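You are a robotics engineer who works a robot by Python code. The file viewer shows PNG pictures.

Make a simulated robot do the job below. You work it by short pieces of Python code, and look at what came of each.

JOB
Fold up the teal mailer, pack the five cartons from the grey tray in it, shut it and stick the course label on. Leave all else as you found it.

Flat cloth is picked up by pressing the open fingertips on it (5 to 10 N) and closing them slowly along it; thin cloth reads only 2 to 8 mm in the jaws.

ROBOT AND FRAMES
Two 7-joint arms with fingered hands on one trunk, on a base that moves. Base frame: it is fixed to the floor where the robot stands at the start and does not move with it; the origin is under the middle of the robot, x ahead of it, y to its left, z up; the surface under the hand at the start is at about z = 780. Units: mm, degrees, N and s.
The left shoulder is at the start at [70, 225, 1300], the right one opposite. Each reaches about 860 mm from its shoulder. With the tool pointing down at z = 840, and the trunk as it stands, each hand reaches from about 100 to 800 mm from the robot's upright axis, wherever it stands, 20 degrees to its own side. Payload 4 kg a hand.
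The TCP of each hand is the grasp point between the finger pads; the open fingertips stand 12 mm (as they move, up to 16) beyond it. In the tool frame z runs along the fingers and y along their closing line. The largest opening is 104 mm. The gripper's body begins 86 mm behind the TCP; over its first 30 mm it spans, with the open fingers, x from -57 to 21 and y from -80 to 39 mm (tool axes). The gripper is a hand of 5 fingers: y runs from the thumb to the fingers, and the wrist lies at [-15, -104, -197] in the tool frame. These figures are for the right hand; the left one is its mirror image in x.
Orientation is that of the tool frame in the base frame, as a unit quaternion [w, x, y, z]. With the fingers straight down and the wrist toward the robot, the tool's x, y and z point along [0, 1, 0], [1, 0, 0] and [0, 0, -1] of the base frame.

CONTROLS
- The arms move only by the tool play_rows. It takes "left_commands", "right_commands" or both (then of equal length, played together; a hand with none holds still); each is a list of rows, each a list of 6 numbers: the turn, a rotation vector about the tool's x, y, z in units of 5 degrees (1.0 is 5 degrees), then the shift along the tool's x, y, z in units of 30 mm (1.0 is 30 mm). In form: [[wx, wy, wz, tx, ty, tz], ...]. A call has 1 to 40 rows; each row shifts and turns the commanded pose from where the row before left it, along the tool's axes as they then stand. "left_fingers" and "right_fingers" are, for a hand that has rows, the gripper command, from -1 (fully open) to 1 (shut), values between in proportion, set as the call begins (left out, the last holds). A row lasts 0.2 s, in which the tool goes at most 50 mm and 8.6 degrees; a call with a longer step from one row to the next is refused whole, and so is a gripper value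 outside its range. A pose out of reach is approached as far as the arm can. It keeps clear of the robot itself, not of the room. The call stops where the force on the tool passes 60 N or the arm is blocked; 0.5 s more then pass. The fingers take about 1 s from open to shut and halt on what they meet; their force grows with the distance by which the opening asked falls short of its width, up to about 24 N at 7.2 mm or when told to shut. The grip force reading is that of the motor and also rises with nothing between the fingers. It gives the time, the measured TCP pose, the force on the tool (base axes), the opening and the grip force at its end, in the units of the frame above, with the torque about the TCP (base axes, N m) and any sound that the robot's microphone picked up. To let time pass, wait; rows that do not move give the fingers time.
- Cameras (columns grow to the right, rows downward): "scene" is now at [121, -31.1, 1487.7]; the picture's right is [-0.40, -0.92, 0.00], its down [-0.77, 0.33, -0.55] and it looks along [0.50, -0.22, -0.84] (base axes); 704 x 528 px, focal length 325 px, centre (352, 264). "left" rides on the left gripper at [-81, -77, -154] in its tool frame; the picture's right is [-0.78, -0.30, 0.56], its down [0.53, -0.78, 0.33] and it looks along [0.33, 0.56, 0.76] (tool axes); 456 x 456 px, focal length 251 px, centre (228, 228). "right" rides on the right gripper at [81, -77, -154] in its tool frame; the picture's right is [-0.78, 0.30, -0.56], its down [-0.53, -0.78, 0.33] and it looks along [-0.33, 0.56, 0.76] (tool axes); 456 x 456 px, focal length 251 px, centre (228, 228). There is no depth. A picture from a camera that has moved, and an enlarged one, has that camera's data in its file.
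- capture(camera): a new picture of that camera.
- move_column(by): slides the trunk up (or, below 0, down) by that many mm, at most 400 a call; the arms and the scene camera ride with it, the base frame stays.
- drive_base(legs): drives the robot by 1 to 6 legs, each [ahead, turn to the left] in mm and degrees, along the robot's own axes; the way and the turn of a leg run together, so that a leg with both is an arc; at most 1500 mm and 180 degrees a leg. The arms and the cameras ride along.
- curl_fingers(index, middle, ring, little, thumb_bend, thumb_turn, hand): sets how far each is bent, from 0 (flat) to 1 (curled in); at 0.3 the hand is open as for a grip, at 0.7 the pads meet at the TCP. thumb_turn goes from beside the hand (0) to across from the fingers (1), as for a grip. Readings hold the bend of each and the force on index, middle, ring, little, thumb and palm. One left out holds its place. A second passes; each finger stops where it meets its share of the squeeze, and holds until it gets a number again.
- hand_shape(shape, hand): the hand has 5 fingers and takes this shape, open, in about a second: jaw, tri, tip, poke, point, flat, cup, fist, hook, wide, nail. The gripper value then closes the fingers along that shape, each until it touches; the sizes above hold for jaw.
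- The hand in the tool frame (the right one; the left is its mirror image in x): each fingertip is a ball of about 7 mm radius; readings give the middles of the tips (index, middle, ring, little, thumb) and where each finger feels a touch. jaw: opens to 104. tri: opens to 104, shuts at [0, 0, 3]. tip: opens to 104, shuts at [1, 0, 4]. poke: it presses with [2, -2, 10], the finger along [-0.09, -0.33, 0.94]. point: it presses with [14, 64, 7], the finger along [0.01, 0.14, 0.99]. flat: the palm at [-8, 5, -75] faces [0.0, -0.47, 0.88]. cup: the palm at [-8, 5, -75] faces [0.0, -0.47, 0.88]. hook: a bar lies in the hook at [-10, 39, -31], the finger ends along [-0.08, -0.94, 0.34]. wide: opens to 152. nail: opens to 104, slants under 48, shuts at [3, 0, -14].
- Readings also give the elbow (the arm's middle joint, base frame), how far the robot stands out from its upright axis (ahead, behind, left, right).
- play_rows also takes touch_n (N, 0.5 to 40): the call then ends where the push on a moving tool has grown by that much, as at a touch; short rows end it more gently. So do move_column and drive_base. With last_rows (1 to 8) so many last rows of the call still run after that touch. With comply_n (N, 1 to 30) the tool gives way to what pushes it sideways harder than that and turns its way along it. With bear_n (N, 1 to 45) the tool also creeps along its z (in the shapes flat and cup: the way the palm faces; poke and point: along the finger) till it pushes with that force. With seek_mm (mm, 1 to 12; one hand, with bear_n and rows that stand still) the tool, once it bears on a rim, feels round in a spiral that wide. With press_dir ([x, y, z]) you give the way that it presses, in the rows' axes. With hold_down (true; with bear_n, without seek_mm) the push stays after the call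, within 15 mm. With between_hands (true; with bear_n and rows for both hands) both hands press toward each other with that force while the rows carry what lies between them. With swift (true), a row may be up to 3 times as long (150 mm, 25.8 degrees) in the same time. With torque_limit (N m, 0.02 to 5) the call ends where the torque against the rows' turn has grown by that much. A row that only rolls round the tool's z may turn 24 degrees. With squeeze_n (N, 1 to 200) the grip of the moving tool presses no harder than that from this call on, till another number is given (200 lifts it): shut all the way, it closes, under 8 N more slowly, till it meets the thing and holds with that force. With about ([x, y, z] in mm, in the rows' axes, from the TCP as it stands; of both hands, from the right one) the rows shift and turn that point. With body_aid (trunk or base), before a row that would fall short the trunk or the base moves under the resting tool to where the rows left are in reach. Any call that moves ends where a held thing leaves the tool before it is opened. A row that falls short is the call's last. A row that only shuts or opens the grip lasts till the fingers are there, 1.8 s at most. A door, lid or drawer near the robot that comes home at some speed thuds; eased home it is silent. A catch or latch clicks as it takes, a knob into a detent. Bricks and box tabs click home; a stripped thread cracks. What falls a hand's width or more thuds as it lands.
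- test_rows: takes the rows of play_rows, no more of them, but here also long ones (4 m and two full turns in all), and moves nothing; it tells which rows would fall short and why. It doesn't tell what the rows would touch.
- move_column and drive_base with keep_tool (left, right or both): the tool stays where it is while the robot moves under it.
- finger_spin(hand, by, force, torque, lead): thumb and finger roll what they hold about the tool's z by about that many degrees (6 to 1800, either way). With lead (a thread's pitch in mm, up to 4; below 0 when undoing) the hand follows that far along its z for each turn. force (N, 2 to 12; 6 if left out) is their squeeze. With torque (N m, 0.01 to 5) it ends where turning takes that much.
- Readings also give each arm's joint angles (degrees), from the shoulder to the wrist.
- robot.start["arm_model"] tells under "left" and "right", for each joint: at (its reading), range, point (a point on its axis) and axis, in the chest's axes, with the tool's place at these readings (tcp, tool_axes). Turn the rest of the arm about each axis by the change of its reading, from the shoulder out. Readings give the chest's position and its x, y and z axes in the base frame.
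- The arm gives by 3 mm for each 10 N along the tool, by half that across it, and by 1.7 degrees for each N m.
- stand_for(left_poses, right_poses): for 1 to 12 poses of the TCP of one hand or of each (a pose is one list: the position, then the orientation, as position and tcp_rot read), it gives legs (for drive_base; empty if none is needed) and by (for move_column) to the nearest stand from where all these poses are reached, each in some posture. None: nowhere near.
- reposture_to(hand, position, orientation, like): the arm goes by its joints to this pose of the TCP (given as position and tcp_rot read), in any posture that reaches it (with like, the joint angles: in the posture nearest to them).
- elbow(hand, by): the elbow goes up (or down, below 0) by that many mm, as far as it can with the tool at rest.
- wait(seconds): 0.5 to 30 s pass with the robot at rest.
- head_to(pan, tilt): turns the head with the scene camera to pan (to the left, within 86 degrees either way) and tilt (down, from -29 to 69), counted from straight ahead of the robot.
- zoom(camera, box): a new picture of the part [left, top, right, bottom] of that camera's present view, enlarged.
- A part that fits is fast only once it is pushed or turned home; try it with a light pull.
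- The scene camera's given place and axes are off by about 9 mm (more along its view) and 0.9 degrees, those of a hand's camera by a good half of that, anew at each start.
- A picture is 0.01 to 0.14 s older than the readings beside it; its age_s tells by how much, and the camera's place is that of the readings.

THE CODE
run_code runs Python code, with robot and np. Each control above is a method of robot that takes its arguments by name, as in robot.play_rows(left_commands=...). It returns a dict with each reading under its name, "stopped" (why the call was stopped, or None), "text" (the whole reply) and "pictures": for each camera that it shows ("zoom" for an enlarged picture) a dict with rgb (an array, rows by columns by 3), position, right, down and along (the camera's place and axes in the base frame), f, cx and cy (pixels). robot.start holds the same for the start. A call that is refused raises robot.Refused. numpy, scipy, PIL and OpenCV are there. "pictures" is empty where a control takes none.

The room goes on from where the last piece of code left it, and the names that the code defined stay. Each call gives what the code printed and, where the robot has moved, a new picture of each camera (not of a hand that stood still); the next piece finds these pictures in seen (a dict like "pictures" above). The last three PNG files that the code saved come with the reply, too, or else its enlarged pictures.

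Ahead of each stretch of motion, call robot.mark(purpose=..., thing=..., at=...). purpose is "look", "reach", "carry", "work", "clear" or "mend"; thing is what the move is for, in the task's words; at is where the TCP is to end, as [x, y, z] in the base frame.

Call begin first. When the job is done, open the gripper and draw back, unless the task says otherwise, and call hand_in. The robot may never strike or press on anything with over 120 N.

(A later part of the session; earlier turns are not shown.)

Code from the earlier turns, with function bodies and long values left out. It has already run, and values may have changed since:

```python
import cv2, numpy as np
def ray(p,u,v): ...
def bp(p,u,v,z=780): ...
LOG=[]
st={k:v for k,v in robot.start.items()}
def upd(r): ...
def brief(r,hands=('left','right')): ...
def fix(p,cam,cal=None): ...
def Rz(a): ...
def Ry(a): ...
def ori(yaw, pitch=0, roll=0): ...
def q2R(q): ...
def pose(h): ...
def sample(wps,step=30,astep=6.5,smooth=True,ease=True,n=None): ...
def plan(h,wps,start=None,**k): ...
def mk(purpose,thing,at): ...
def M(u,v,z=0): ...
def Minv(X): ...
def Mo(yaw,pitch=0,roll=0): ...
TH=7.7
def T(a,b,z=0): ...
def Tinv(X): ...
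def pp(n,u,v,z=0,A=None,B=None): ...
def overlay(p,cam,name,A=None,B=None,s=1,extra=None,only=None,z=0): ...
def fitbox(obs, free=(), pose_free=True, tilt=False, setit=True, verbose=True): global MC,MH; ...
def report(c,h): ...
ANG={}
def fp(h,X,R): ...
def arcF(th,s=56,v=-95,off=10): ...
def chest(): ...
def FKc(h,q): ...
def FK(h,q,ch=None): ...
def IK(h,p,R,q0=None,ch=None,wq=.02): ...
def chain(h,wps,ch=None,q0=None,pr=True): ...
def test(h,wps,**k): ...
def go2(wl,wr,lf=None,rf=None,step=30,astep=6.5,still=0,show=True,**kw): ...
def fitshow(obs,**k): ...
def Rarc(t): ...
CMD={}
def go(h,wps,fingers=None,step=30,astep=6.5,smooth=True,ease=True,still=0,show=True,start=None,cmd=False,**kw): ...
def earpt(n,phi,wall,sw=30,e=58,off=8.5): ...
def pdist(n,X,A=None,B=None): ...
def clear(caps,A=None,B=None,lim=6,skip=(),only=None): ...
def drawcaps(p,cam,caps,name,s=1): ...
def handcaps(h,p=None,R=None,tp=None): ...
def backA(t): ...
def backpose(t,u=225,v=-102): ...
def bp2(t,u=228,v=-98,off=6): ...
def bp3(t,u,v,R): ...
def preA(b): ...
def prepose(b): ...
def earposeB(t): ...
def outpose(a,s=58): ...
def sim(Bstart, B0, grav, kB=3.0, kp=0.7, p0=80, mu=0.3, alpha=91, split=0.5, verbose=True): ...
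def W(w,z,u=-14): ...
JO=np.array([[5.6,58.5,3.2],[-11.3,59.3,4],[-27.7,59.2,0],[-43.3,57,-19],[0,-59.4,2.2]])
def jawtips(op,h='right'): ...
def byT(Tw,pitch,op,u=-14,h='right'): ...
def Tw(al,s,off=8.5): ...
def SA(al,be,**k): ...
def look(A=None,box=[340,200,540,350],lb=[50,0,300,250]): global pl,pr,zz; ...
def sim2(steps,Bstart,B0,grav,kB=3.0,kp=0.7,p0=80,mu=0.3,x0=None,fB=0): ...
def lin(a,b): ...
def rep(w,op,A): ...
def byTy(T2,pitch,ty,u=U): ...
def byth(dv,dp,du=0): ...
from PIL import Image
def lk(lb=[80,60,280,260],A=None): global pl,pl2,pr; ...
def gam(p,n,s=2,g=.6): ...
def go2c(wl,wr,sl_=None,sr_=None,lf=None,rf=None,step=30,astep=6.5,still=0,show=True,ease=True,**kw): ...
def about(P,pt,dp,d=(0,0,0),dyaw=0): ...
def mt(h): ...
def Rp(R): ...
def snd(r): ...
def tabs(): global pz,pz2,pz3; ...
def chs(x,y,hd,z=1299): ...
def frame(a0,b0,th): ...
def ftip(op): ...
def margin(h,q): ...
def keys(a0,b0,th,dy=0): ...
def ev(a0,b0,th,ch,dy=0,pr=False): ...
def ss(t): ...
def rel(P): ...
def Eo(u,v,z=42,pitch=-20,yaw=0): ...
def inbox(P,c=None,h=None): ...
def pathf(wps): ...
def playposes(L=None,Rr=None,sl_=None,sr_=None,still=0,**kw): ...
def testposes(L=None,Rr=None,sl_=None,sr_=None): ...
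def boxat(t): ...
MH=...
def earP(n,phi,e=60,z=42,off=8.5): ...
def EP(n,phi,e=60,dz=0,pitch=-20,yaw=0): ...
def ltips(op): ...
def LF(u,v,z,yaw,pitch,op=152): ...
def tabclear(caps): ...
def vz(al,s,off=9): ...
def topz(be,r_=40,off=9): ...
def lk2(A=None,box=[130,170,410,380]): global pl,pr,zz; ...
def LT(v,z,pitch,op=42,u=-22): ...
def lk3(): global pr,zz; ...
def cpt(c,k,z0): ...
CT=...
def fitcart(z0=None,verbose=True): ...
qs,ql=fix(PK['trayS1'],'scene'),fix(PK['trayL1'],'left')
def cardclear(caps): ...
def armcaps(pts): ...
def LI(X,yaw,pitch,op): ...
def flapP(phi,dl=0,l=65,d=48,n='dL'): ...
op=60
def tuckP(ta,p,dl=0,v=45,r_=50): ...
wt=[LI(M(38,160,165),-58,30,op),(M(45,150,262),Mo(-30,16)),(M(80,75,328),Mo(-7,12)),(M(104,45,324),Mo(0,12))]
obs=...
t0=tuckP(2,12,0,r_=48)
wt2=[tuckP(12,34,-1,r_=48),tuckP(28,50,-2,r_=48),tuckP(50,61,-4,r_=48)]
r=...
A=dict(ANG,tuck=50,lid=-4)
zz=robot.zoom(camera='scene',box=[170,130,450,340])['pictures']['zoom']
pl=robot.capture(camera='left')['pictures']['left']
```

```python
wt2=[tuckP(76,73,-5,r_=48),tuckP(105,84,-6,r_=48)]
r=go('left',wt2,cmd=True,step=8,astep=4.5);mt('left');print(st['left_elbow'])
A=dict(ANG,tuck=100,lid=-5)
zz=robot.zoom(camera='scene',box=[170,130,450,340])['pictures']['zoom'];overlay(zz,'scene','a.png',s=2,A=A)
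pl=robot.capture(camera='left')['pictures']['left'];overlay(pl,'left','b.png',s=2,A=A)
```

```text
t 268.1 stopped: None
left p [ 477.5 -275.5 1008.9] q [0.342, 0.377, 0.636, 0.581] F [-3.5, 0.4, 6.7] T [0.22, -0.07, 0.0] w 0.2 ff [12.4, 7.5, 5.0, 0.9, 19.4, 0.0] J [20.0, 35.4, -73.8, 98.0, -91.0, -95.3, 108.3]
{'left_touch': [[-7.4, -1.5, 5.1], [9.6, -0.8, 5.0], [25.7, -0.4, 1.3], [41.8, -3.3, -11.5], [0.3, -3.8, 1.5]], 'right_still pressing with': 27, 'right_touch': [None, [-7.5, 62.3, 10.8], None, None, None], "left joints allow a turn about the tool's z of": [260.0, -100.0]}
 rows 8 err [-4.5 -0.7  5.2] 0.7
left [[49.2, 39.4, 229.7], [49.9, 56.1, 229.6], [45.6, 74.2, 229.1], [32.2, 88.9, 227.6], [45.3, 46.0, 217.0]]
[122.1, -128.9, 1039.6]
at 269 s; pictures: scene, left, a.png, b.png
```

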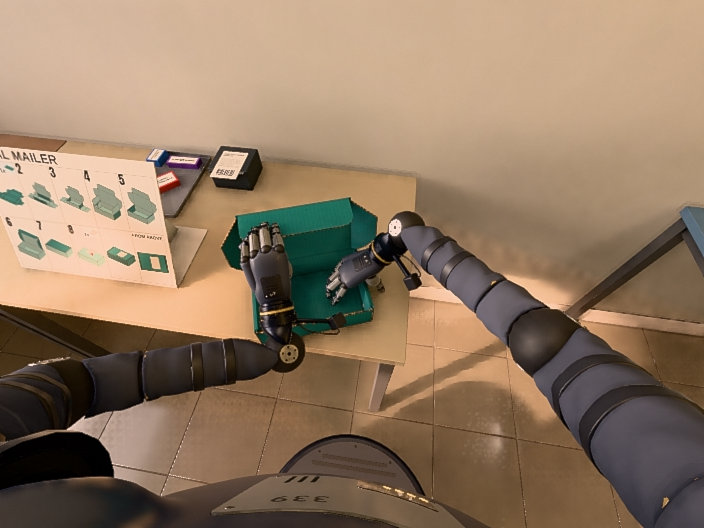

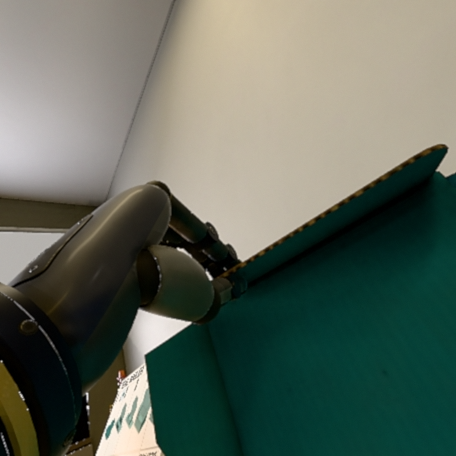

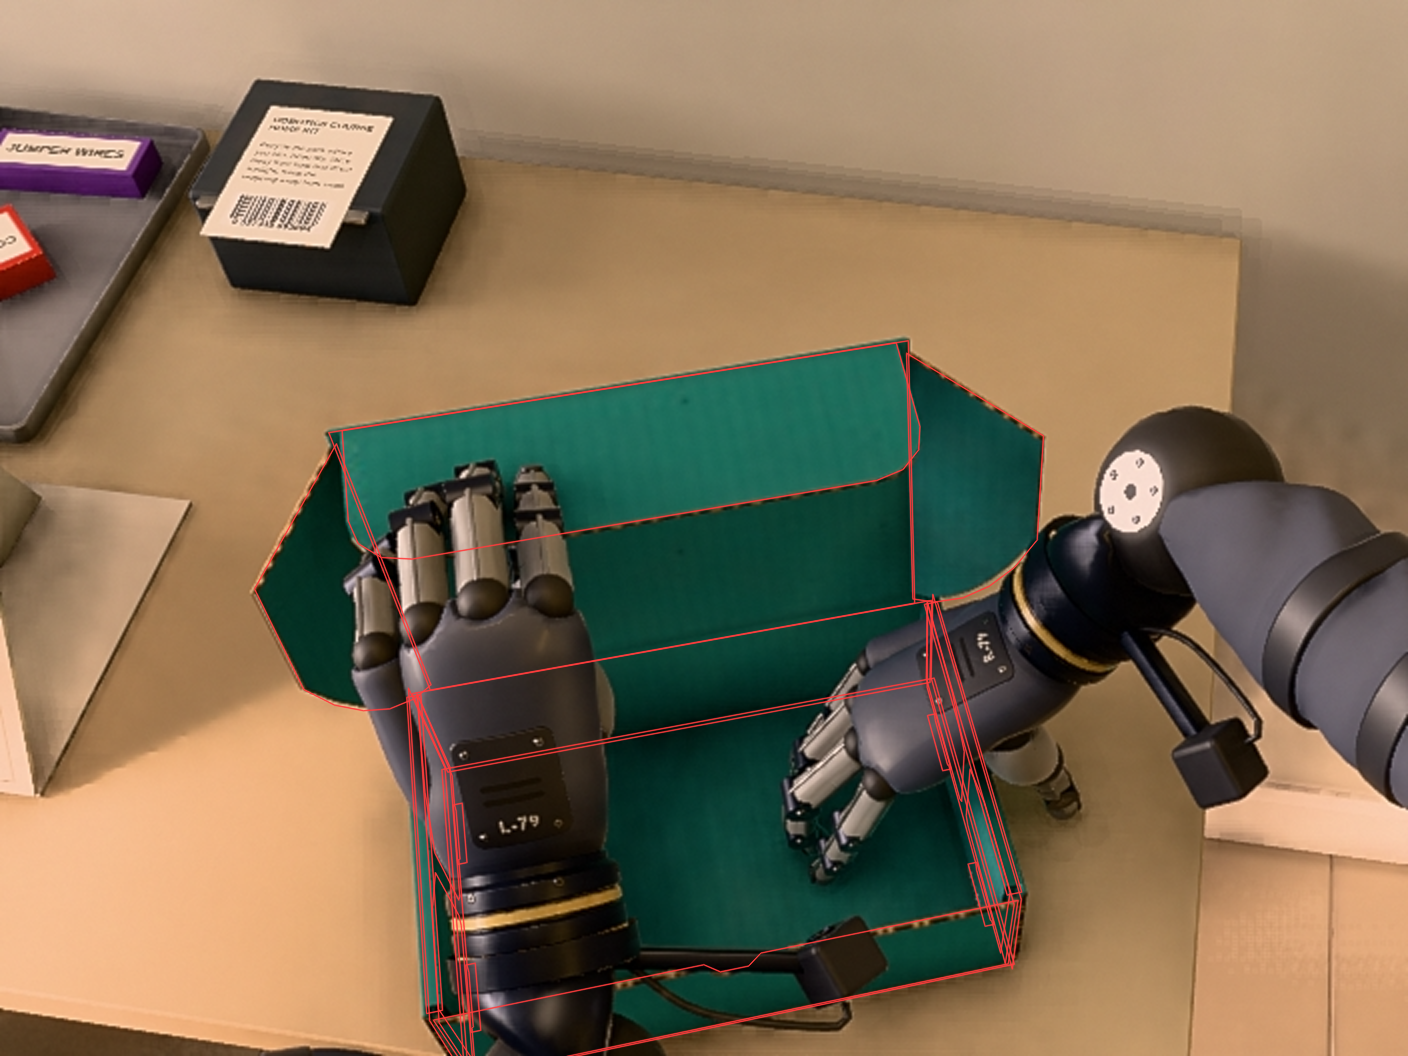

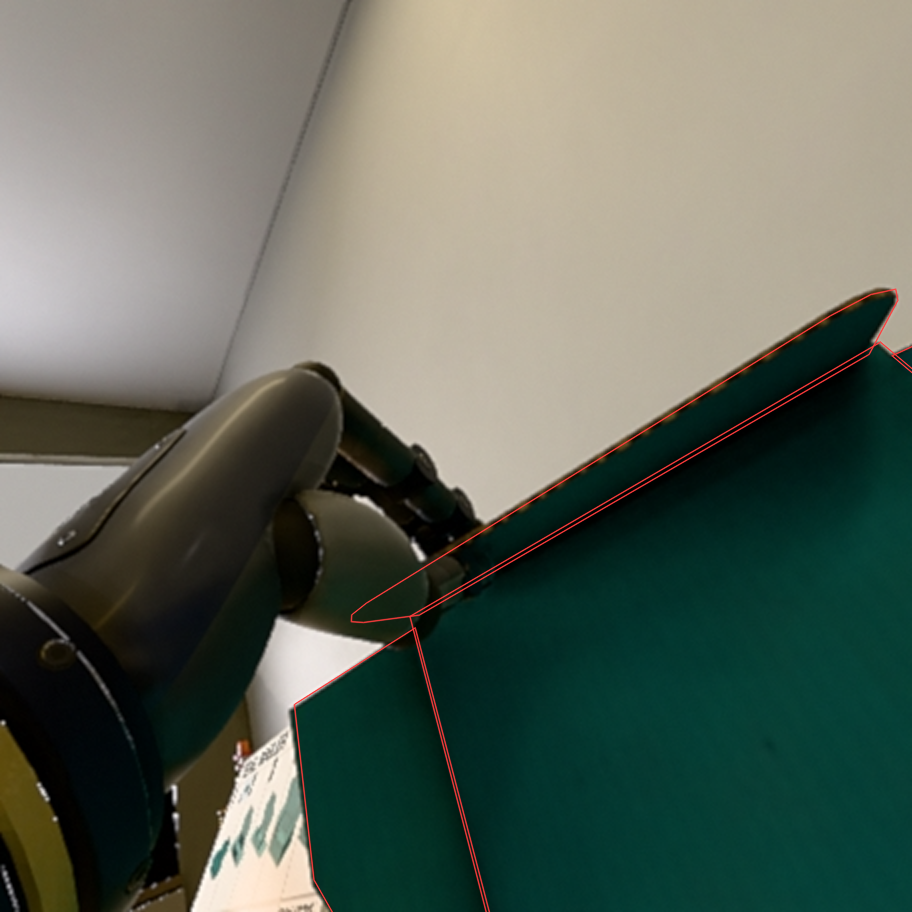

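```python
def To(yaw,p=0,r=0): return ori(TH+yaw,p,r)
def stand(a,b,hd,z=1299):
    c=T(a,b);return chs(c[0],c[1],TH+hd,z)
def bestIK(h,p,R,ch,seeds=None):
    best=None
    for q0 in seeds or ([45,30,-50,70,60,-50,-30],[20,50,-30,80,0,-60,20],[-10,50,0,90,20,-70,0],[70,20,-40,50,60,-50,0],[0,45,-30,80,70,-70,-80]):
        q,e=IK(h,p,R,q0,ch,wq=.01);pts=FK(h,q,ch)[2];sc=e*10-min(margin(h,q),20)
        if best is None or sc<best[0]:best=(sc,q,e,pts)
    return best[1:]
picks={'purple':[2.6],'blue':[0,90],'yellow':[4.4,94.4],'red':[46],'green':[14.5,104.5]}
def evs(a,b,hd,z=1299,pitch=10):
    ch=stand(a,b,hd,z);o=[]
    for n,ys in picks.items():
        for y in ys:
            p=np.array([*CT[n][:2],800]);R=To(y,pitch);q,e,pts=bestIK('right',p,R,ch)
            o.append('%s%d e%d m%d d%d c%d/%d'%(n[0],y,e,margin('right',q),np.linalg.norm(pts[5]-pts[1]),cardclear(armcaps(pts))[0],cardclear(handcaps('right',p,R,JO))[0]))
    print((a,b,hd,z),' | '.join(o))
for s in [(-130,600,35),(-130,560,50),(-100,600,45),(-130,560,50,1220)]: evs(*s)
for s in [(-130,600,35),(-130,560,50)]:
    ch=stand(*s)
    for y in(-45,-10,30,70):
        q,e,pts=bestIK('right',T(200,215,20),To(y,0),ch);print(s,y,q.round(),round(e),round(margin('right',q)),Tinv(pts[3]).round())
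```

```text
(-130, 600, 35, 1299) p2 e0 m38 d540 c-6/127 | b0 e0 m26 d597 c-41/132 | b90 e1 m5 d641 c54/205 | y4 e0 m27 d548 c-46/58 | y94 e0 m39 d588 c12/138 | r46 e0 m52 d479 c20/62 | g14 e0 m31 d472 c-44/-30 | g104 e0 m44 d520 c19/63
(-130, 560, 50, 1299) p2 e0 m47 d514 c18/127 | b0 e0 m38 d572 c-33/132 | b90 e0 m38 d614 c34/205 | y4 e0 m36 d525 c-38/58 | y94 e0 m51 d561 c44/138 | r46 e0 m47 d456 c32/62 | g14 e0 m37 d454 c-47/-30 | g104 e0 m53 d494 c38/63
(-100, 600, 45, 1299) p2 e0 m45 d491 c20/127 | b0 e0 m36 d547 c-23/132 | b90 e0 m50 d590 c34/205 | y4 e0 m35 d502 c-33/58 | y94 e0 m50 d537 c47/138 | r46 e0 m42 d435 c33/62 | g14 e0 m36 d434 c-46/-30 | g104 e0 m51 d472 c39/63
(-130, 560, 50, 1220) p2 e0 m37 d469 c50/127 | b0 e0 m37 d531 c-13/132 | b90 e0 m56 d576 c33/205 | y4 e0 m30 d481 c0/58 | y94 e0 m56 d519 c56/138 | r46 e0 m34 d403 c54/62 | g14 e0 m27 d401 c-40/-30 | g104 e0 m45 d447 c84/63
(-130, 600, 35) -45 [-45. -16.  54. 120.   8. -48.  34.] 0 7 [-167.  389.  284.]
(-130, 600, 35) -10 [-44.  88. -65. 113. 134.  67.  -6.] 0 22 [233. 178. 492.]
(-130, 600, 35) 30 [-41.  90. -71. 102. 100.  61. -11.] 0 25 [239. 181. 501.]
(-130, 600, 35) 70 [-24.  92. -84.  92.  64.  53. -13.] 0 42 [245. 185. 512.]
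(-130, 560, 50) -45 [ -35.   80.  -77.  119.  -16.  -77. -161.] 0 11 [309. 232. 456.]
(-130, 560, 50) -10 [-24.  78. -99. 112. 138.  83.   8.] 0 26 [308. 235. 442.]
(-130, 560, 50) 30 [-35.  79. -92. 100. 108.  78.  -9.] 0 31 [303. 227. 454.]
(-130, 560, 50) 70 [-28.  83. -99.  91.  81.  71. -21.] 0 38 [316. 236. 466.]
at 269 s; pictures: none, as the robot has not moved
```

```python
print([(i,r_['time'],list(r_['pictures'])) for i,r_ in enumerate(LOG) if r_['pictures']][-12:])
allp=[(k,v) for k,v in globals().items() if isinstance(v,dict) and 'rgb' in v]
print([k for k,v in allp], list(robot.start['pictures']), list(seen))
ims=[robot.start['pictures'][c]['rgb'] for c in('left','right')]+[robot.capture(camera='right')['pictures']['right']['rgb']]
Image.fromarray(np.concatenate(ims,1)).point(lambda v:min(255,int(255*(v/255)**.6))).save('a.png')
print(Tinv(np.array([551,15,1043])),Tinv(np.array([402,-5,780])),Tinv(np.array([344,404,780])))
```

```text
[]
['zs', 'zl', 'S1', 'z1', 'z1b', 'za', 'zb', 'zc', 'zz', 'zl2', 'zl3', 'zz2', 'zz3', 'pr', 'zr', 'pl', 'z4', 'z5', 'z6', 'z7', 'z8', 'pl2', 'pz', 'pz2', 'pz3', 'qs', 'ql'] ['scene', 'right', 'left'] ['scene', 'right', 'left']
[250.6 565.2 263. ] [100.3 565.3   0. ] [ 97.6 978.4   0. ]
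at 271 s; pictures: a.png
```

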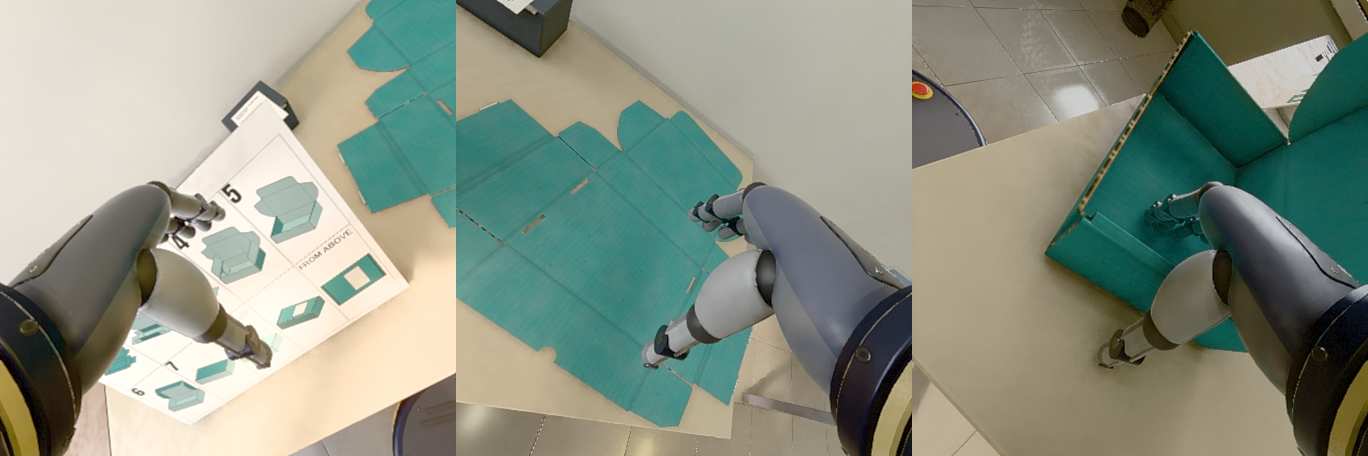

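```python
def camfrom(r_,h='left'):
    p=np.array(r_[h+'_position']);R=q2R(r_[h+'_tcp_rot']);p0=pl;pp_,RR=pose('left')
    g=np.array([1,1,1.])
    return dict(position=p+R@np.array([-81,-77,-154.]),right=R@np.array([-.78,-.30,.56]),down=R@np.array([.53,-.78,.33]),along=R@np.array([.33,.56,.76]),f=251,cx=228,cy=228)
r204=[x for x in LOG if abs(x['time']-203.1)<.05][0];c204=camfrom(r204)
def rob(X): return (Rz(-8.3)@(np.array(X)-np.array([10.2,-548.1,0]))).round()
for z in(150,220,290):
    print(z,[ (rob(bp(c204,u/2,v/2,z)).tolist()[:2]) for u,v in((800,547),(680,600),(634,690),(650,830),(692,832),(780,818),(910,812),(805,905))],[round(np.linalg.norm(rob(bp(c204,u/2,v/2,z))[:2])) for u,v in((800,547),(680,600),(634,690),(650,830))])
```

```text
150 [[261.0, -26.0], [202.0, 147.0], [70.0, 243.0], [-138.0, 260.0], [-136.0, 199.0], [-107.0, 78.0], [-87.0, -72.0], [-217.0, 72.0]] [262, 250, 253, 294]
220 [[269.0, -17.0], [215.0, 142.0], [93.0, 230.0], [-98.0, 247.0], [-96.0, 191.0], [-69.0, 79.0], [-52.0, -59.0], [-171.0, 73.0]] [270, 258, 248, 266]
290 [[276.0, -7.0], [227.0, 138.0], [116.0, 218.0], [-58.0, 233.0], [-56.0, 182.0], [-32.0, 80.0], [-16.0, -46.0], [-124.0, 75.0]] [276, 266, 247, 240]
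at 271 s; pictures: none, as the robot has not moved
```

```python
pts=FK('right',st['right_joint angles'])[2];L1=np.linalg.norm(pts[3]-pts[1]);L2=np.linalg.norm(pts[5]-pts[3]);print(L1,L2,pts[1],pts[3],st['right_elbow'])
def elbowat(S,Wr,sw,side=-1):
    d=Wr-S;D=np.linalg.norm(d);n=d/D;x=(L1**2-L2**2+D*D)/(2*D);rr=np.sqrt(max(L1**2-x*x,0))
    dn=np.array([0,0,-1.]);dn=dn-n*(dn@n);dn/=np.linalg.norm(dn);out=np.cross(n,[0,0,1.])*(-side);out/=np.linalg.norm(out)
    return S+n*x+rr*(np.cos(np.radians(sw))*dn+np.sin(np.radians(sw))*out)
def swivel(S,E,Wr,side=-1):
    d=Wr-S;n=d/np.linalg.norm(d);dn=np.array([0,0,-1.]);dn=dn-n*(dn@n);dn/=np.linalg.norm(dn);out=np.cross(n,[0,0,1.])*(-side);out/=np.linalg.norm(out);e=E-S
    return np.degrees(np.arctan2(e@out,e@dn))
print('logged swivels R',[(round(x['time']),round(swivel(*[FK('right',x['right_joint angles'])[2][i] for i in(1,3,5)]))) for x in LOG[-60::6]])
print('logged swivels L',[(round(x['time']),round(swivel(*[FK('left',x['left_joint angles'])[2][i] for i in(1,3,5)],side=1))) for x in LOG[-24::2]])
PKY={'purple':2.6,'blue':90,'yellow':94.4,'red':46,'green':104.5}
def evs2(a,b,hd,z):
    c,A=stand(a,b,hd,z);S=c+A@np.array([70,-225,0.]);o=[]
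    for n,y in PKY.items():
        Wr=np.array([*CT[n][:2],800])+To(y)@np.array([-15,-104,-197.])
        o.append('%s d%d %s'%(n[0],np.linalg.norm(Wr-S),[cardclear([(S,elbowat(S,Wr,sw),52,'u'),(elbowat(S,Wr,sw),Wr,42,'f')])[0] for sw in(0,20,45)]))
    print((a,b,hd,z),Tinv(S).round()[:2],' | '.join(o))
for s in[(-60,600,30,1299),(-60,600,30,1220),(-40,560,35,1299),(-40,560,35,1220),(-30,600,25,1250),(-20,520,40,1250),(-30,480,45,1250)]: evs2(*s)
```

```text
330.5276577166612 310.64180073992503 [ 109.5 -762.7 1299.1] [ 351.7 -734.3 1076.1] [354.6, -733.5, 1074.2]
logged swivels R [(61, 9), (81, 55), (99, 62), (119, 49), (135, 31), (160, 54), (171, 55), (197, 50), (224, 50), (249, 49)]
logged swivels L [(171, 34), (175, 34), (182, 42), (197, 29), (210, 120), (218, 98), (224, 96), (230, 94), (236, 97), (249, 89), (255, 50), (263, 58)]
(-60, 600, 30, 1299) [113. 440.] p d521 [-19, 27, 66] | b d610 [2, 28, 64] | y d559 [-26, 20, 66] | r d463 [-16, 20, 51] | g d490 [-26, 18, 52]
(-60, 600, 30, 1220) [113. 440.] p d480 [-2, 49, 82] | b d575 [-12, 17, 54] | y d520 [-14, 32, 66] | r d416 [2, 44, 72] | g d446 [-1, 46, 78]
(-40, 560, 35, 1299) [146. 416.] p d516 [5, 47, 89] | b d598 [15, 47, 89] | y d551 [-1, 44, 91] | r d459 [1, 39, 66] | g d487 [-4, 38, 71]
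(-40, 560, 35, 1220) [146. 416.] p d474 [24, 69, 100] | b d562 [9, 44, 84] | y d512 [12, 53, 90] | r d411 [24, 62, 86] | g d442 [21, 65, 95]
(-30, 600, 25, 1250) [129. 426.] p d493 [8, 57, 92] | b d583 [-7, 31, 72] | y d531 [-2, 40, 78] | r d432 [7, 44, 71] | g d462 [1, 46, 76]
(-20, 520, 40, 1250) [178. 393.] p d486 [42, 86, 121] | b d566 [32, 71, 112] | y d521 [32, 73, 114] | r d427 [32, 66, 90] | g d458 [31, 70, 100]
(-30, 480, 45, 1250) [179. 370.] p d501 [48, 88, 121] | b d579 [41, 80, 119] | y d536 [42, 83, 121] | r d442 [37, 68, 92] | g d473 [35, 72, 101]
at 271 s; pictures: none, as the robot has not moved
```

```python
def robpose(): 
    x,y,h=st['robot x, y, heading'];return np.array([x,y,0.]),h
def tohere(P,a,b,hd):
    c=T(a,b);c[2]=0;c0,h0=robpose();Q=Rz(h0-TH-hd);return (c0+Q@(P[0]-c),Q@P[1])
def tst(wps,s,h='right',step=90,astep=22):
    w=[tohere(P,*s) for P in wps];rows=plan(h,w,ease=False,step=step,astep=astep,smooth=False)
    return len(rows),robot.test_rows(**{h+'_commands':rows})['text'].split('\n')[0][:260]
S_=(-10,590,22)
pk=lambda n,dz=0:(np.array([*CT[n][:2],800+dz]),To(PKY[n]))
for ba,bb in((250,175),(200,200)):
  for y in(-10,35,80):
    print(ba,bb,y,tst([pk('blue',100),pk('blue'),pk('blue',120),(T(ba+60,bb+200,140),To((y+90)/2)),(T(ba,bb,130),To(y)),(T(ba,bb,18),To(y)),(T(ba,bb,130),To(y)),pk('green',120),pk('green')],S_))
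```

```text
250 175 -10 (24, 'right hand would fall short: row 10, 11, 12, 13, 17, 18, 19, 20, 21, 22, 23, 24 (row 10: joint 4 at its end (1 is at the shoulder); short by 76.0 mm and 7.0 degrees; another posture of the arm reaches the last pose; with body_aid the robot looks for a place fr')
250 175 35 (24, 'right hand would fall short: row 18, 19, 20, 21, 22, 23 (row 18: joint 4 at its end (1 is at the shoulder); short by 45.0 mm and 5.0 degrees; another posture of the arm reaches the last pose; with body_aid the robot looks for a place from which the rows are in')
250 175 80 (24, 'every row is in reach')
200 200 -10 (24, 'right hand would fall short: row 9, 10, 11, 12, 13, 14, 15, 16, 17, 18, 19, 20 (row 9: joint 4 at its end (1 is at the shoulder); short by 28.0 mm and 3.0 degrees; another posture of the arm reaches the last pose; with body_aid the robot looks for a place from')
200 200 35 (24, 'right hand would fall short: row 10, 11, 12, 13, 18, 19, 20, 21, 22, 23, 24 (row 10: joint 4 at its end (1 is at the shoulder); short by 81.0 mm and 4.0 degrees; another posture of the arm reaches the last pose; with body_aid the robot looks for a place from w')
200 200 80 (24, 'right hand would fall short: row 10, 18, 19, 20 (row 10: joint 4 at its end (1 is at the shoulder); short by 11.0 mm and 0.0 degrees; another posture of the arm reaches the last pose; with body_aid the robot looks for a place from which the rows are in reach)')
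at 273 s; pictures: scene
```

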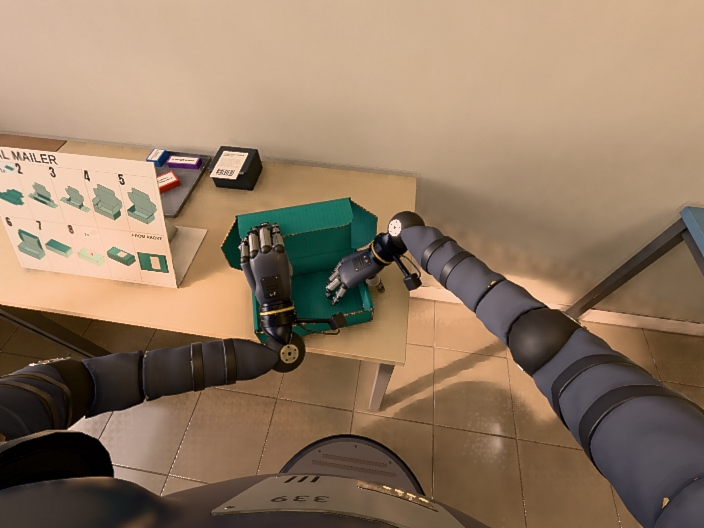

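```python
def tb(q,u,v,z): return Tinv(bp(q,u/2,v/2,z)).round(0)[:2].tolist()
for z in(792,798,804):
    print(z,'right rim S',tb(qs,808,325,z),tb(qs,490,828,z),'L',tb(ql,518,110,z),tb(ql,574,740,z),'| left rim L',tb(ql,165,440,z),tb(ql,186,860,z),'| far rim S',tb(qs,375,260,z),tb(qs,780,304,z),'L',tb(ql,225,212,z),tb(ql,470,15,z),'| near L',tb(ql,560,790,z),tb(ql,385,872,z))
print('foot',tb(ql,752,815,782),'wedge rear',tb(ql,683,881,782))
d=ray(ql,150/2,877/2);o=np.array(ql['position']);b0=Tinv(bp(ql,683/2,881/2,782))[1]
oo=Tinv(o);dd=Rz(-TH)@d;print('wedge edge pt',oo+dd*(b0-oo[1])/dd[1])
print('label',[tb(qs,u,v,853.5) for u,v in((801,519),(1062,546),(1188,286),(941,263))],'bar',tb(qs,795,462,852),tb(qs,1130,497,852))
print('disp top',[tb(qs,u,v,853) for u,v in((779,440),(1168,472),(1282,243),(915,209))],'bottom',tb(qs,862,624,780),tb(qs,1334,435,780))
```

```text
792 right rim S [580.0, 671.0] [352.0, 674.0] L [543.0, 676.0] [330.0, 676.0] | left rim L [522.0, 876.0] [357.0, 876.0] | far rim S [590.0, 826.0] [589.0, 684.0] L [593.0, 832.0] [589.0, 694.0] | near L [317.0, 684.0] [318.0, 767.0]
798 right rim S [573.0, 666.0] [347.0, 669.0] L [533.0, 669.0] [325.0, 669.0] | left rim L [513.0, 865.0] [352.0, 865.0] | far rim S [583.0, 819.0] [581.0, 679.0] L [582.0, 821.0] [578.0, 687.0] | near L [313.0, 676.0] [313.0, 758.0]
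804 right rim S [566.0, 661.0] [342.0, 664.0] L [524.0, 662.0] [320.0, 662.0] | left rim L [504.0, 853.0] [346.0, 853.0] | far rim S [576.0, 813.0] [574.0, 674.0] L [571.0, 810.0] [567.0, 679.0] | near L [308.0, 669.0] [309.0, 749.0]
foot [292.0, 620.0] wedge rear [281.0, 649.0]
wedge edge pt [241.7 649.  136.7]
label [[426.0, 588.0], [427.0, 511.0], [542.0, 513.0], [541.0, 590.0]] bar [451.0, 600.0] [451.0, 500.0]
disp top [[458.0, 607.0], [461.0, 492.0], [567.0, 491.0], [566.0, 608.0]] bottom [460.0, 610.0] [567.0, 492.0]
at 273 s; pictures: none, as the robot has not moved
```

```python
def RP(x,y,z,yaw=0,p=0,r=0):
    c,h=robpose();return (c+Rz(h)@np.array([x,y,z],float),ori(h+yaw,p,r))
wl=[(M(15,48,228),Mo(0,78)),(M(-50,90,232),Mo(-4,62)),RP(270,370,930,-5,40),RP(165,420,870,-12,30)]
test('left',wl,step=45,astep=10)
SRm=pose('right');print(Minv(SRm[0]),Rp(SRm[1]))
S0=(SRm[0]+np.array([0,0,-8.]),SRm[1])
wr=[(M(-12,-107,27),Mo(91,-3)),(M(-12,-122.5,27),Mo(90,0))]
Lp=sample([CMD['left']]+wl,step=32,astep=7);n=len(Lp)
Rq=[S0]*3+sample([S0]+wr,n=5);Rq+=[Rq[-1]]*(n-len(Rq))
mk('clear','tuck of the teal mailer',wl[-1][0])
r=playposes(Lp,Rq,sr_=S0,left_fingers=1-84/76);mt('right');print(st['left_elbow'])
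CMD['right']=pose('right');CMD['left']=pose('left')
ANG.update(tuck=52,lid=-3,dL=53,dR=38)
zz=robot.zoom(camera='scene',box=[170,130,450,340])['pictures']['zoom'];overlay(zz,'scene','a.png',s=2)
```

```text
every row is in reach
[ -12.8 -107.7   13.5] (np.float64(91.0), np.float64(-1.8))
left p [110.6, -110.7, 873.7] F [-0.6, 0.8, 0.6] T [-0.02, -0.02, 0.02] w 83.9 ff [0.0, 0.0, 0.0, 0.0, 0.0, 0.0] J [-13.  90. -93. 109. -98. -80. 158.] err [-2.3 -2.   3.7] 0.2
right p [509.3, -453.1, 801.5] F [-0.1, 0.6, 0.2] T [0.04, 0.03, 0.0] w 97.6 ff [0.1, 0.0, 0.1, 0.0, 0.0, 0.0] J [ 46.   6. -62.  53.  77. -71. -79.] err [ 0.  -2.1 -8.3] 3.8
t 280.0 stopped None heard None
right [[-19.4, -65.4, 12.4], [-2.2, -65.1, 10.3], [15.4, -65.0, 14.9], [30.7, -66.0, 33.2], [-12.7, -183.1, 20.8]]
[-6.5, 10.9, 1280.4]
at 280 s; pictures: scene, right, left, a.png
```

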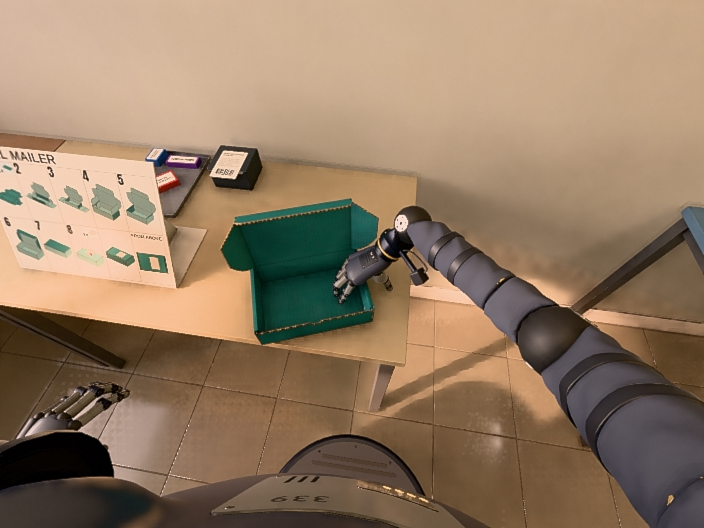

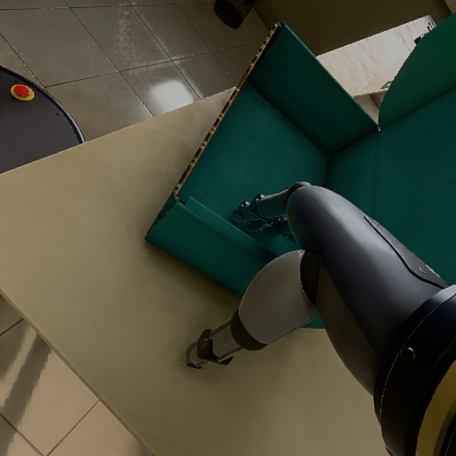

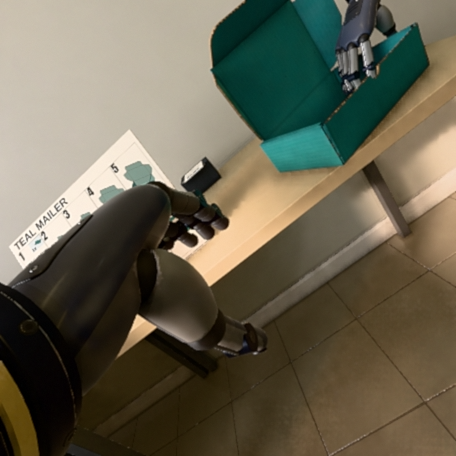

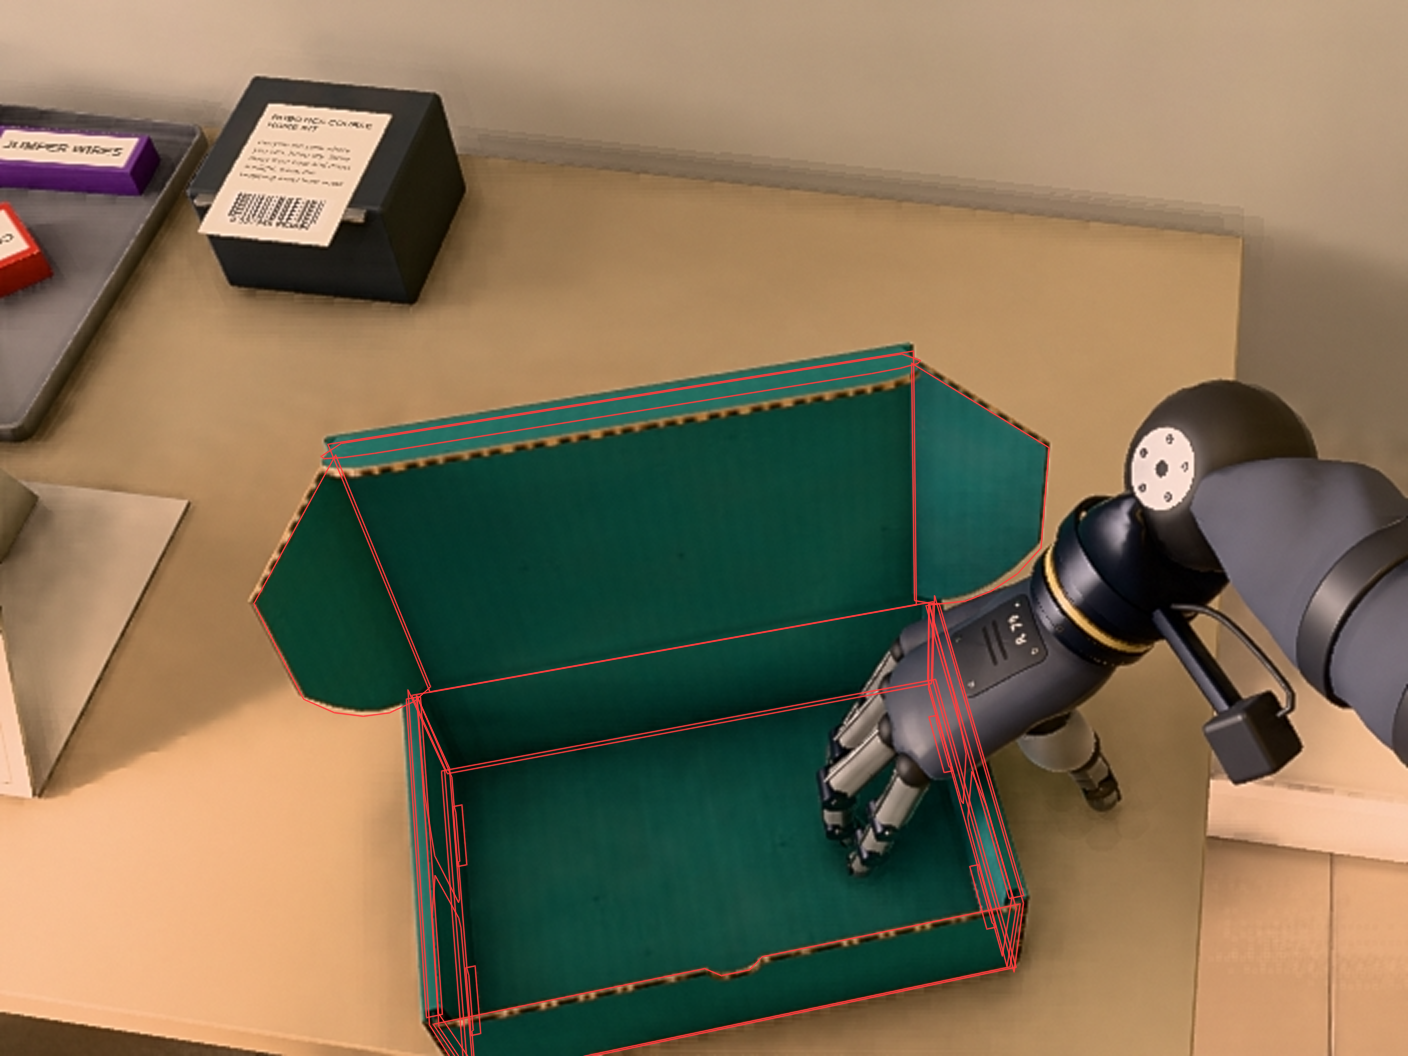

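```python
pl=robot.capture(camera='left')['pictures']['left'];q=fix(pl,'left');print('dark foot',Tinv(bp(q,210,374,0)).round(),'right rear leg',Tinv(bp(q,405,236,0)).round())
ANG.update(tuck=57,lid=-4)
g=(np.array([-12,-122.8,23.]),ori(90,0))
c1,h1=T(330,220,2.8),TH-31
G0=M(*g[0]);G1=c1+Rz(h1)@g[0]
def boxat(t):
    h=MH+(h1-MH)*t;G=G0+(G1-G0)*t;return G-Rz(h)@g[0],h
N=15;Rr=[inbox((g[0]+np.array([0,0,3*ss(i/3)-3*ss((i-N+2)/2)]),g[1]),*boxat(ss((i-1)/(N-1)))) for i in range(1,N+1)]
testposes(None,[inbox(g)]+Rr)
mk('reach','teal mailer',inbox(g)[0])
r=go('right',[inbox(g)],cmd=True,step=3,astep=2,fingers=1,still=4);mt('right')
if max(st['right_finger forces'])>10 and np.linalg.norm(st['right_wrist_force'])<8:
    mk('carry','teal mailer',Rr[-1][0])
    r=playposes(None,Rr)
    if not r['stopped']: MC,MH=c1,h1
zz=robot.zoom(camera='scene',box=[230,110,490,305])['pictures']['zoom'];overlay(zz,'scene','a.png',s=2)
```

```text
dark foot [ 557. 1215. -780.] right rear leg [ 558.   34. -780.]
right_commands 16 max step 11.700000000000001 deg 5.550000000000001
every row is in reach
right fingertips at the last pose, as now bent (base frame): [[634.0, -369.0, 804.0], [650.0, -376.0, 803.0], [666.0, -382.0, 807.0], [678.0, -391.0, 826.0], [593.0, -480.0, 805.0]]
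t 283.7 stopped: None
right p [ 509.9 -451.8  805.8] q [0.001, -0.249, 0.968, 0.004] F [0.1, -0.5, 0.4] T [-0.01, 0.0, 0.04] w 55.3 ff [0.1, 0.0, 0.0, 0.0, 0.0, 0.0] J [45.3, 7.2, -59.2, 53.7, 79.5, -70.6, -82.2]
{'left_mean force': [0.07, 0.07, 0.06], 'right_mean force': [0.16, -0.08, -0.27], "right joints allow a turn about the tool's z of": [130.0, -30.0]}
 rows 6 err [ 0.5 -0.6  0. ] 0.5
right [[-17.5, -88.9, 19.2], [-0.3, -87.0, 19.6], [15.2, -86.7, 23.3], [29.8, -80.5, 36.2], [-11.6, -155.0, 19.9]]
at 284 s; pictures: scene, right, a.png
```

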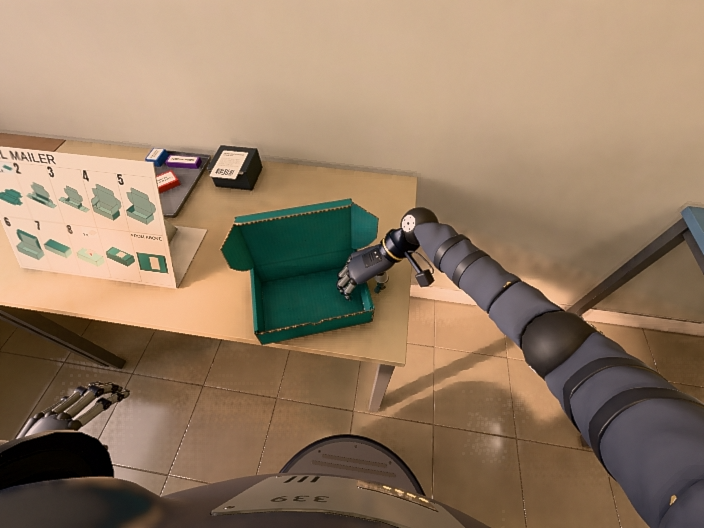

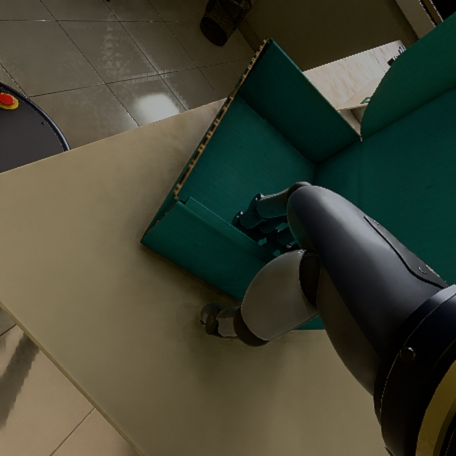

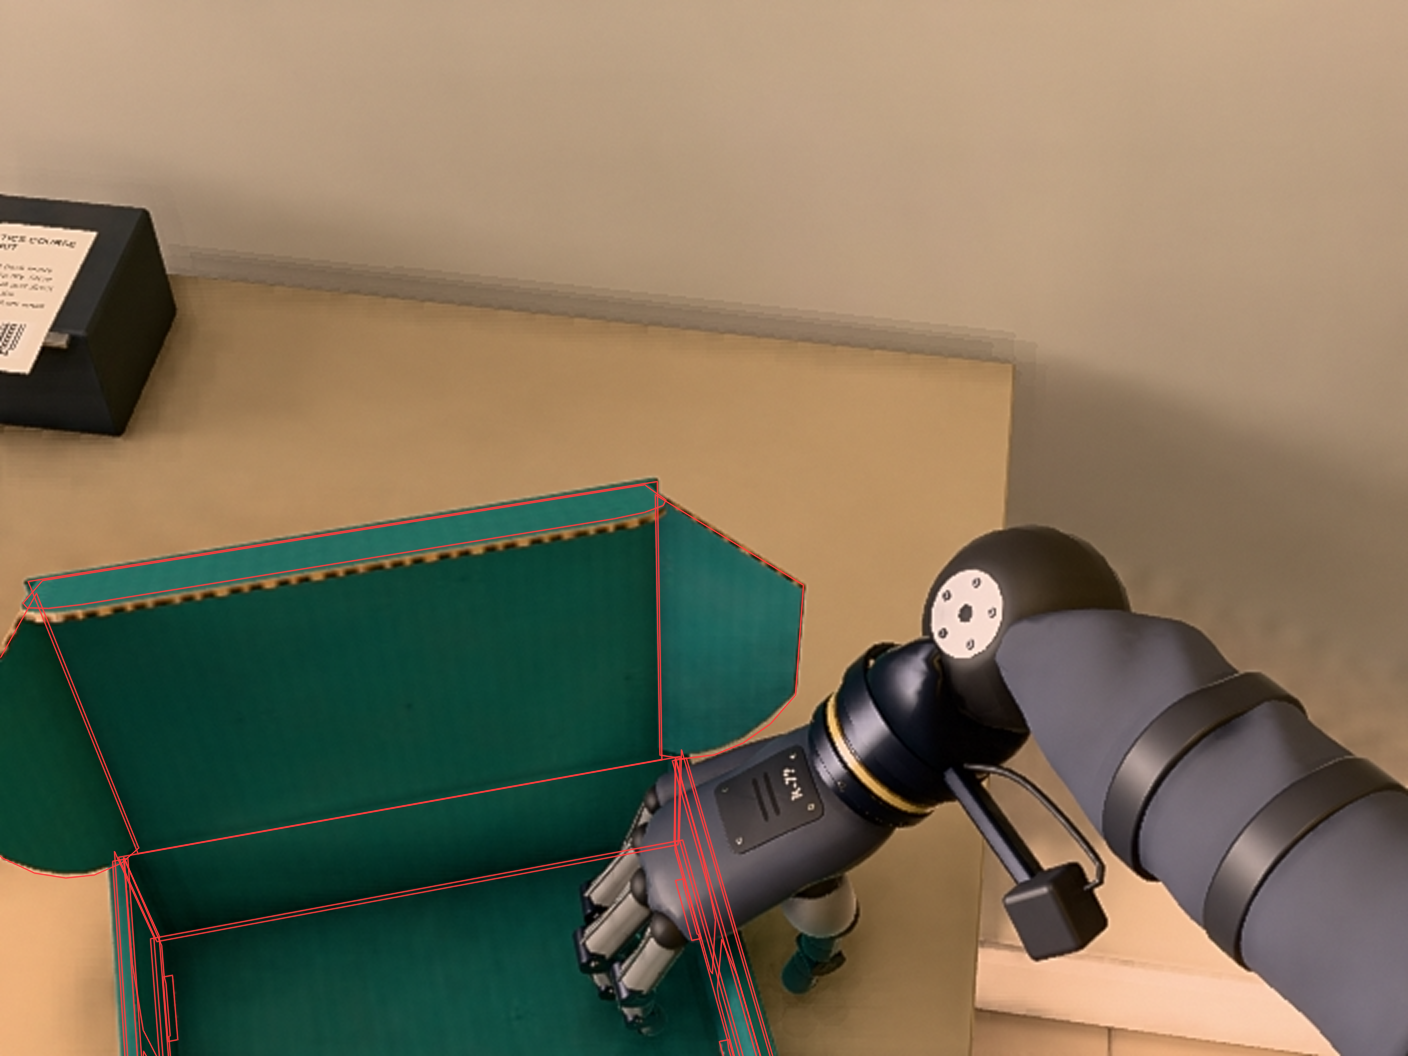

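```python
r=upd(robot.play_rows(right_commands=[[0.]*6],right_fingers=1));brief(r,('right',));mt('right')
if max(st['right_finger forces'])>10 and np.linalg.norm(st['right_wrist_force'])<8:
    mk('carry','teal mailer',Rr[-1][0])
    r=playposes(None,Rr)
    if not r['stopped']: MC,MH=c1,h1
zz=robot.zoom(camera='scene',box=[230,110,490,305])['pictures']['zoom'];overlay(zz,'scene','a.png',s=2)
```

```text
t 286.2 stopped: None
right p [ 509.9 -451.9  805.6] q [0.001, -0.249, 0.968, 0.004] F [0.2, 0.4, -0.7] T [0.04, 0.03, 0.01] w 8.8 ff [11.6, 5.9, 2.3, 0.1, 20.0, 0.1] J [45.3, 7.2, -59.2, 53.6, 79.5, -70.6, -82.3]
{'left_mean force': [0.02, -0.03, -0.15], 'right_mean force': [-0.31, 0.07, 0.36], 'right_touch': [[5.5, 4.0, 3.0], [-11.4, 0.9, 3.1], [-26.0, -0.9, 0.5], None, [0.7, -6.4, 1.9]], "right joints allow a turn about the tool's z of": [130.0, -30.0]}
right [[-17.7, -115.5, 20.5], [-0.4, -118.0, 19.6], [15.2, -119.8, 23.6], [31.3, -82.6, 34.8], [-14.3, -133.8, 20.6]]
right p [616.4, -424.8, 805.7] F [-0.7, -1.1, 0.6] T [0.04, -0.01, 0.0] w 7.5 ff [11.0, 6.7, 2.5, 0.1, 20.1, 0.0] J [ 47.   3. -56.  45.  60. -45. -34.] err [ 0.1 -0.3 -0.1] 0.6
t 289.6 stopped None heard None
at 290 s; pictures: scene, right, a.png
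```

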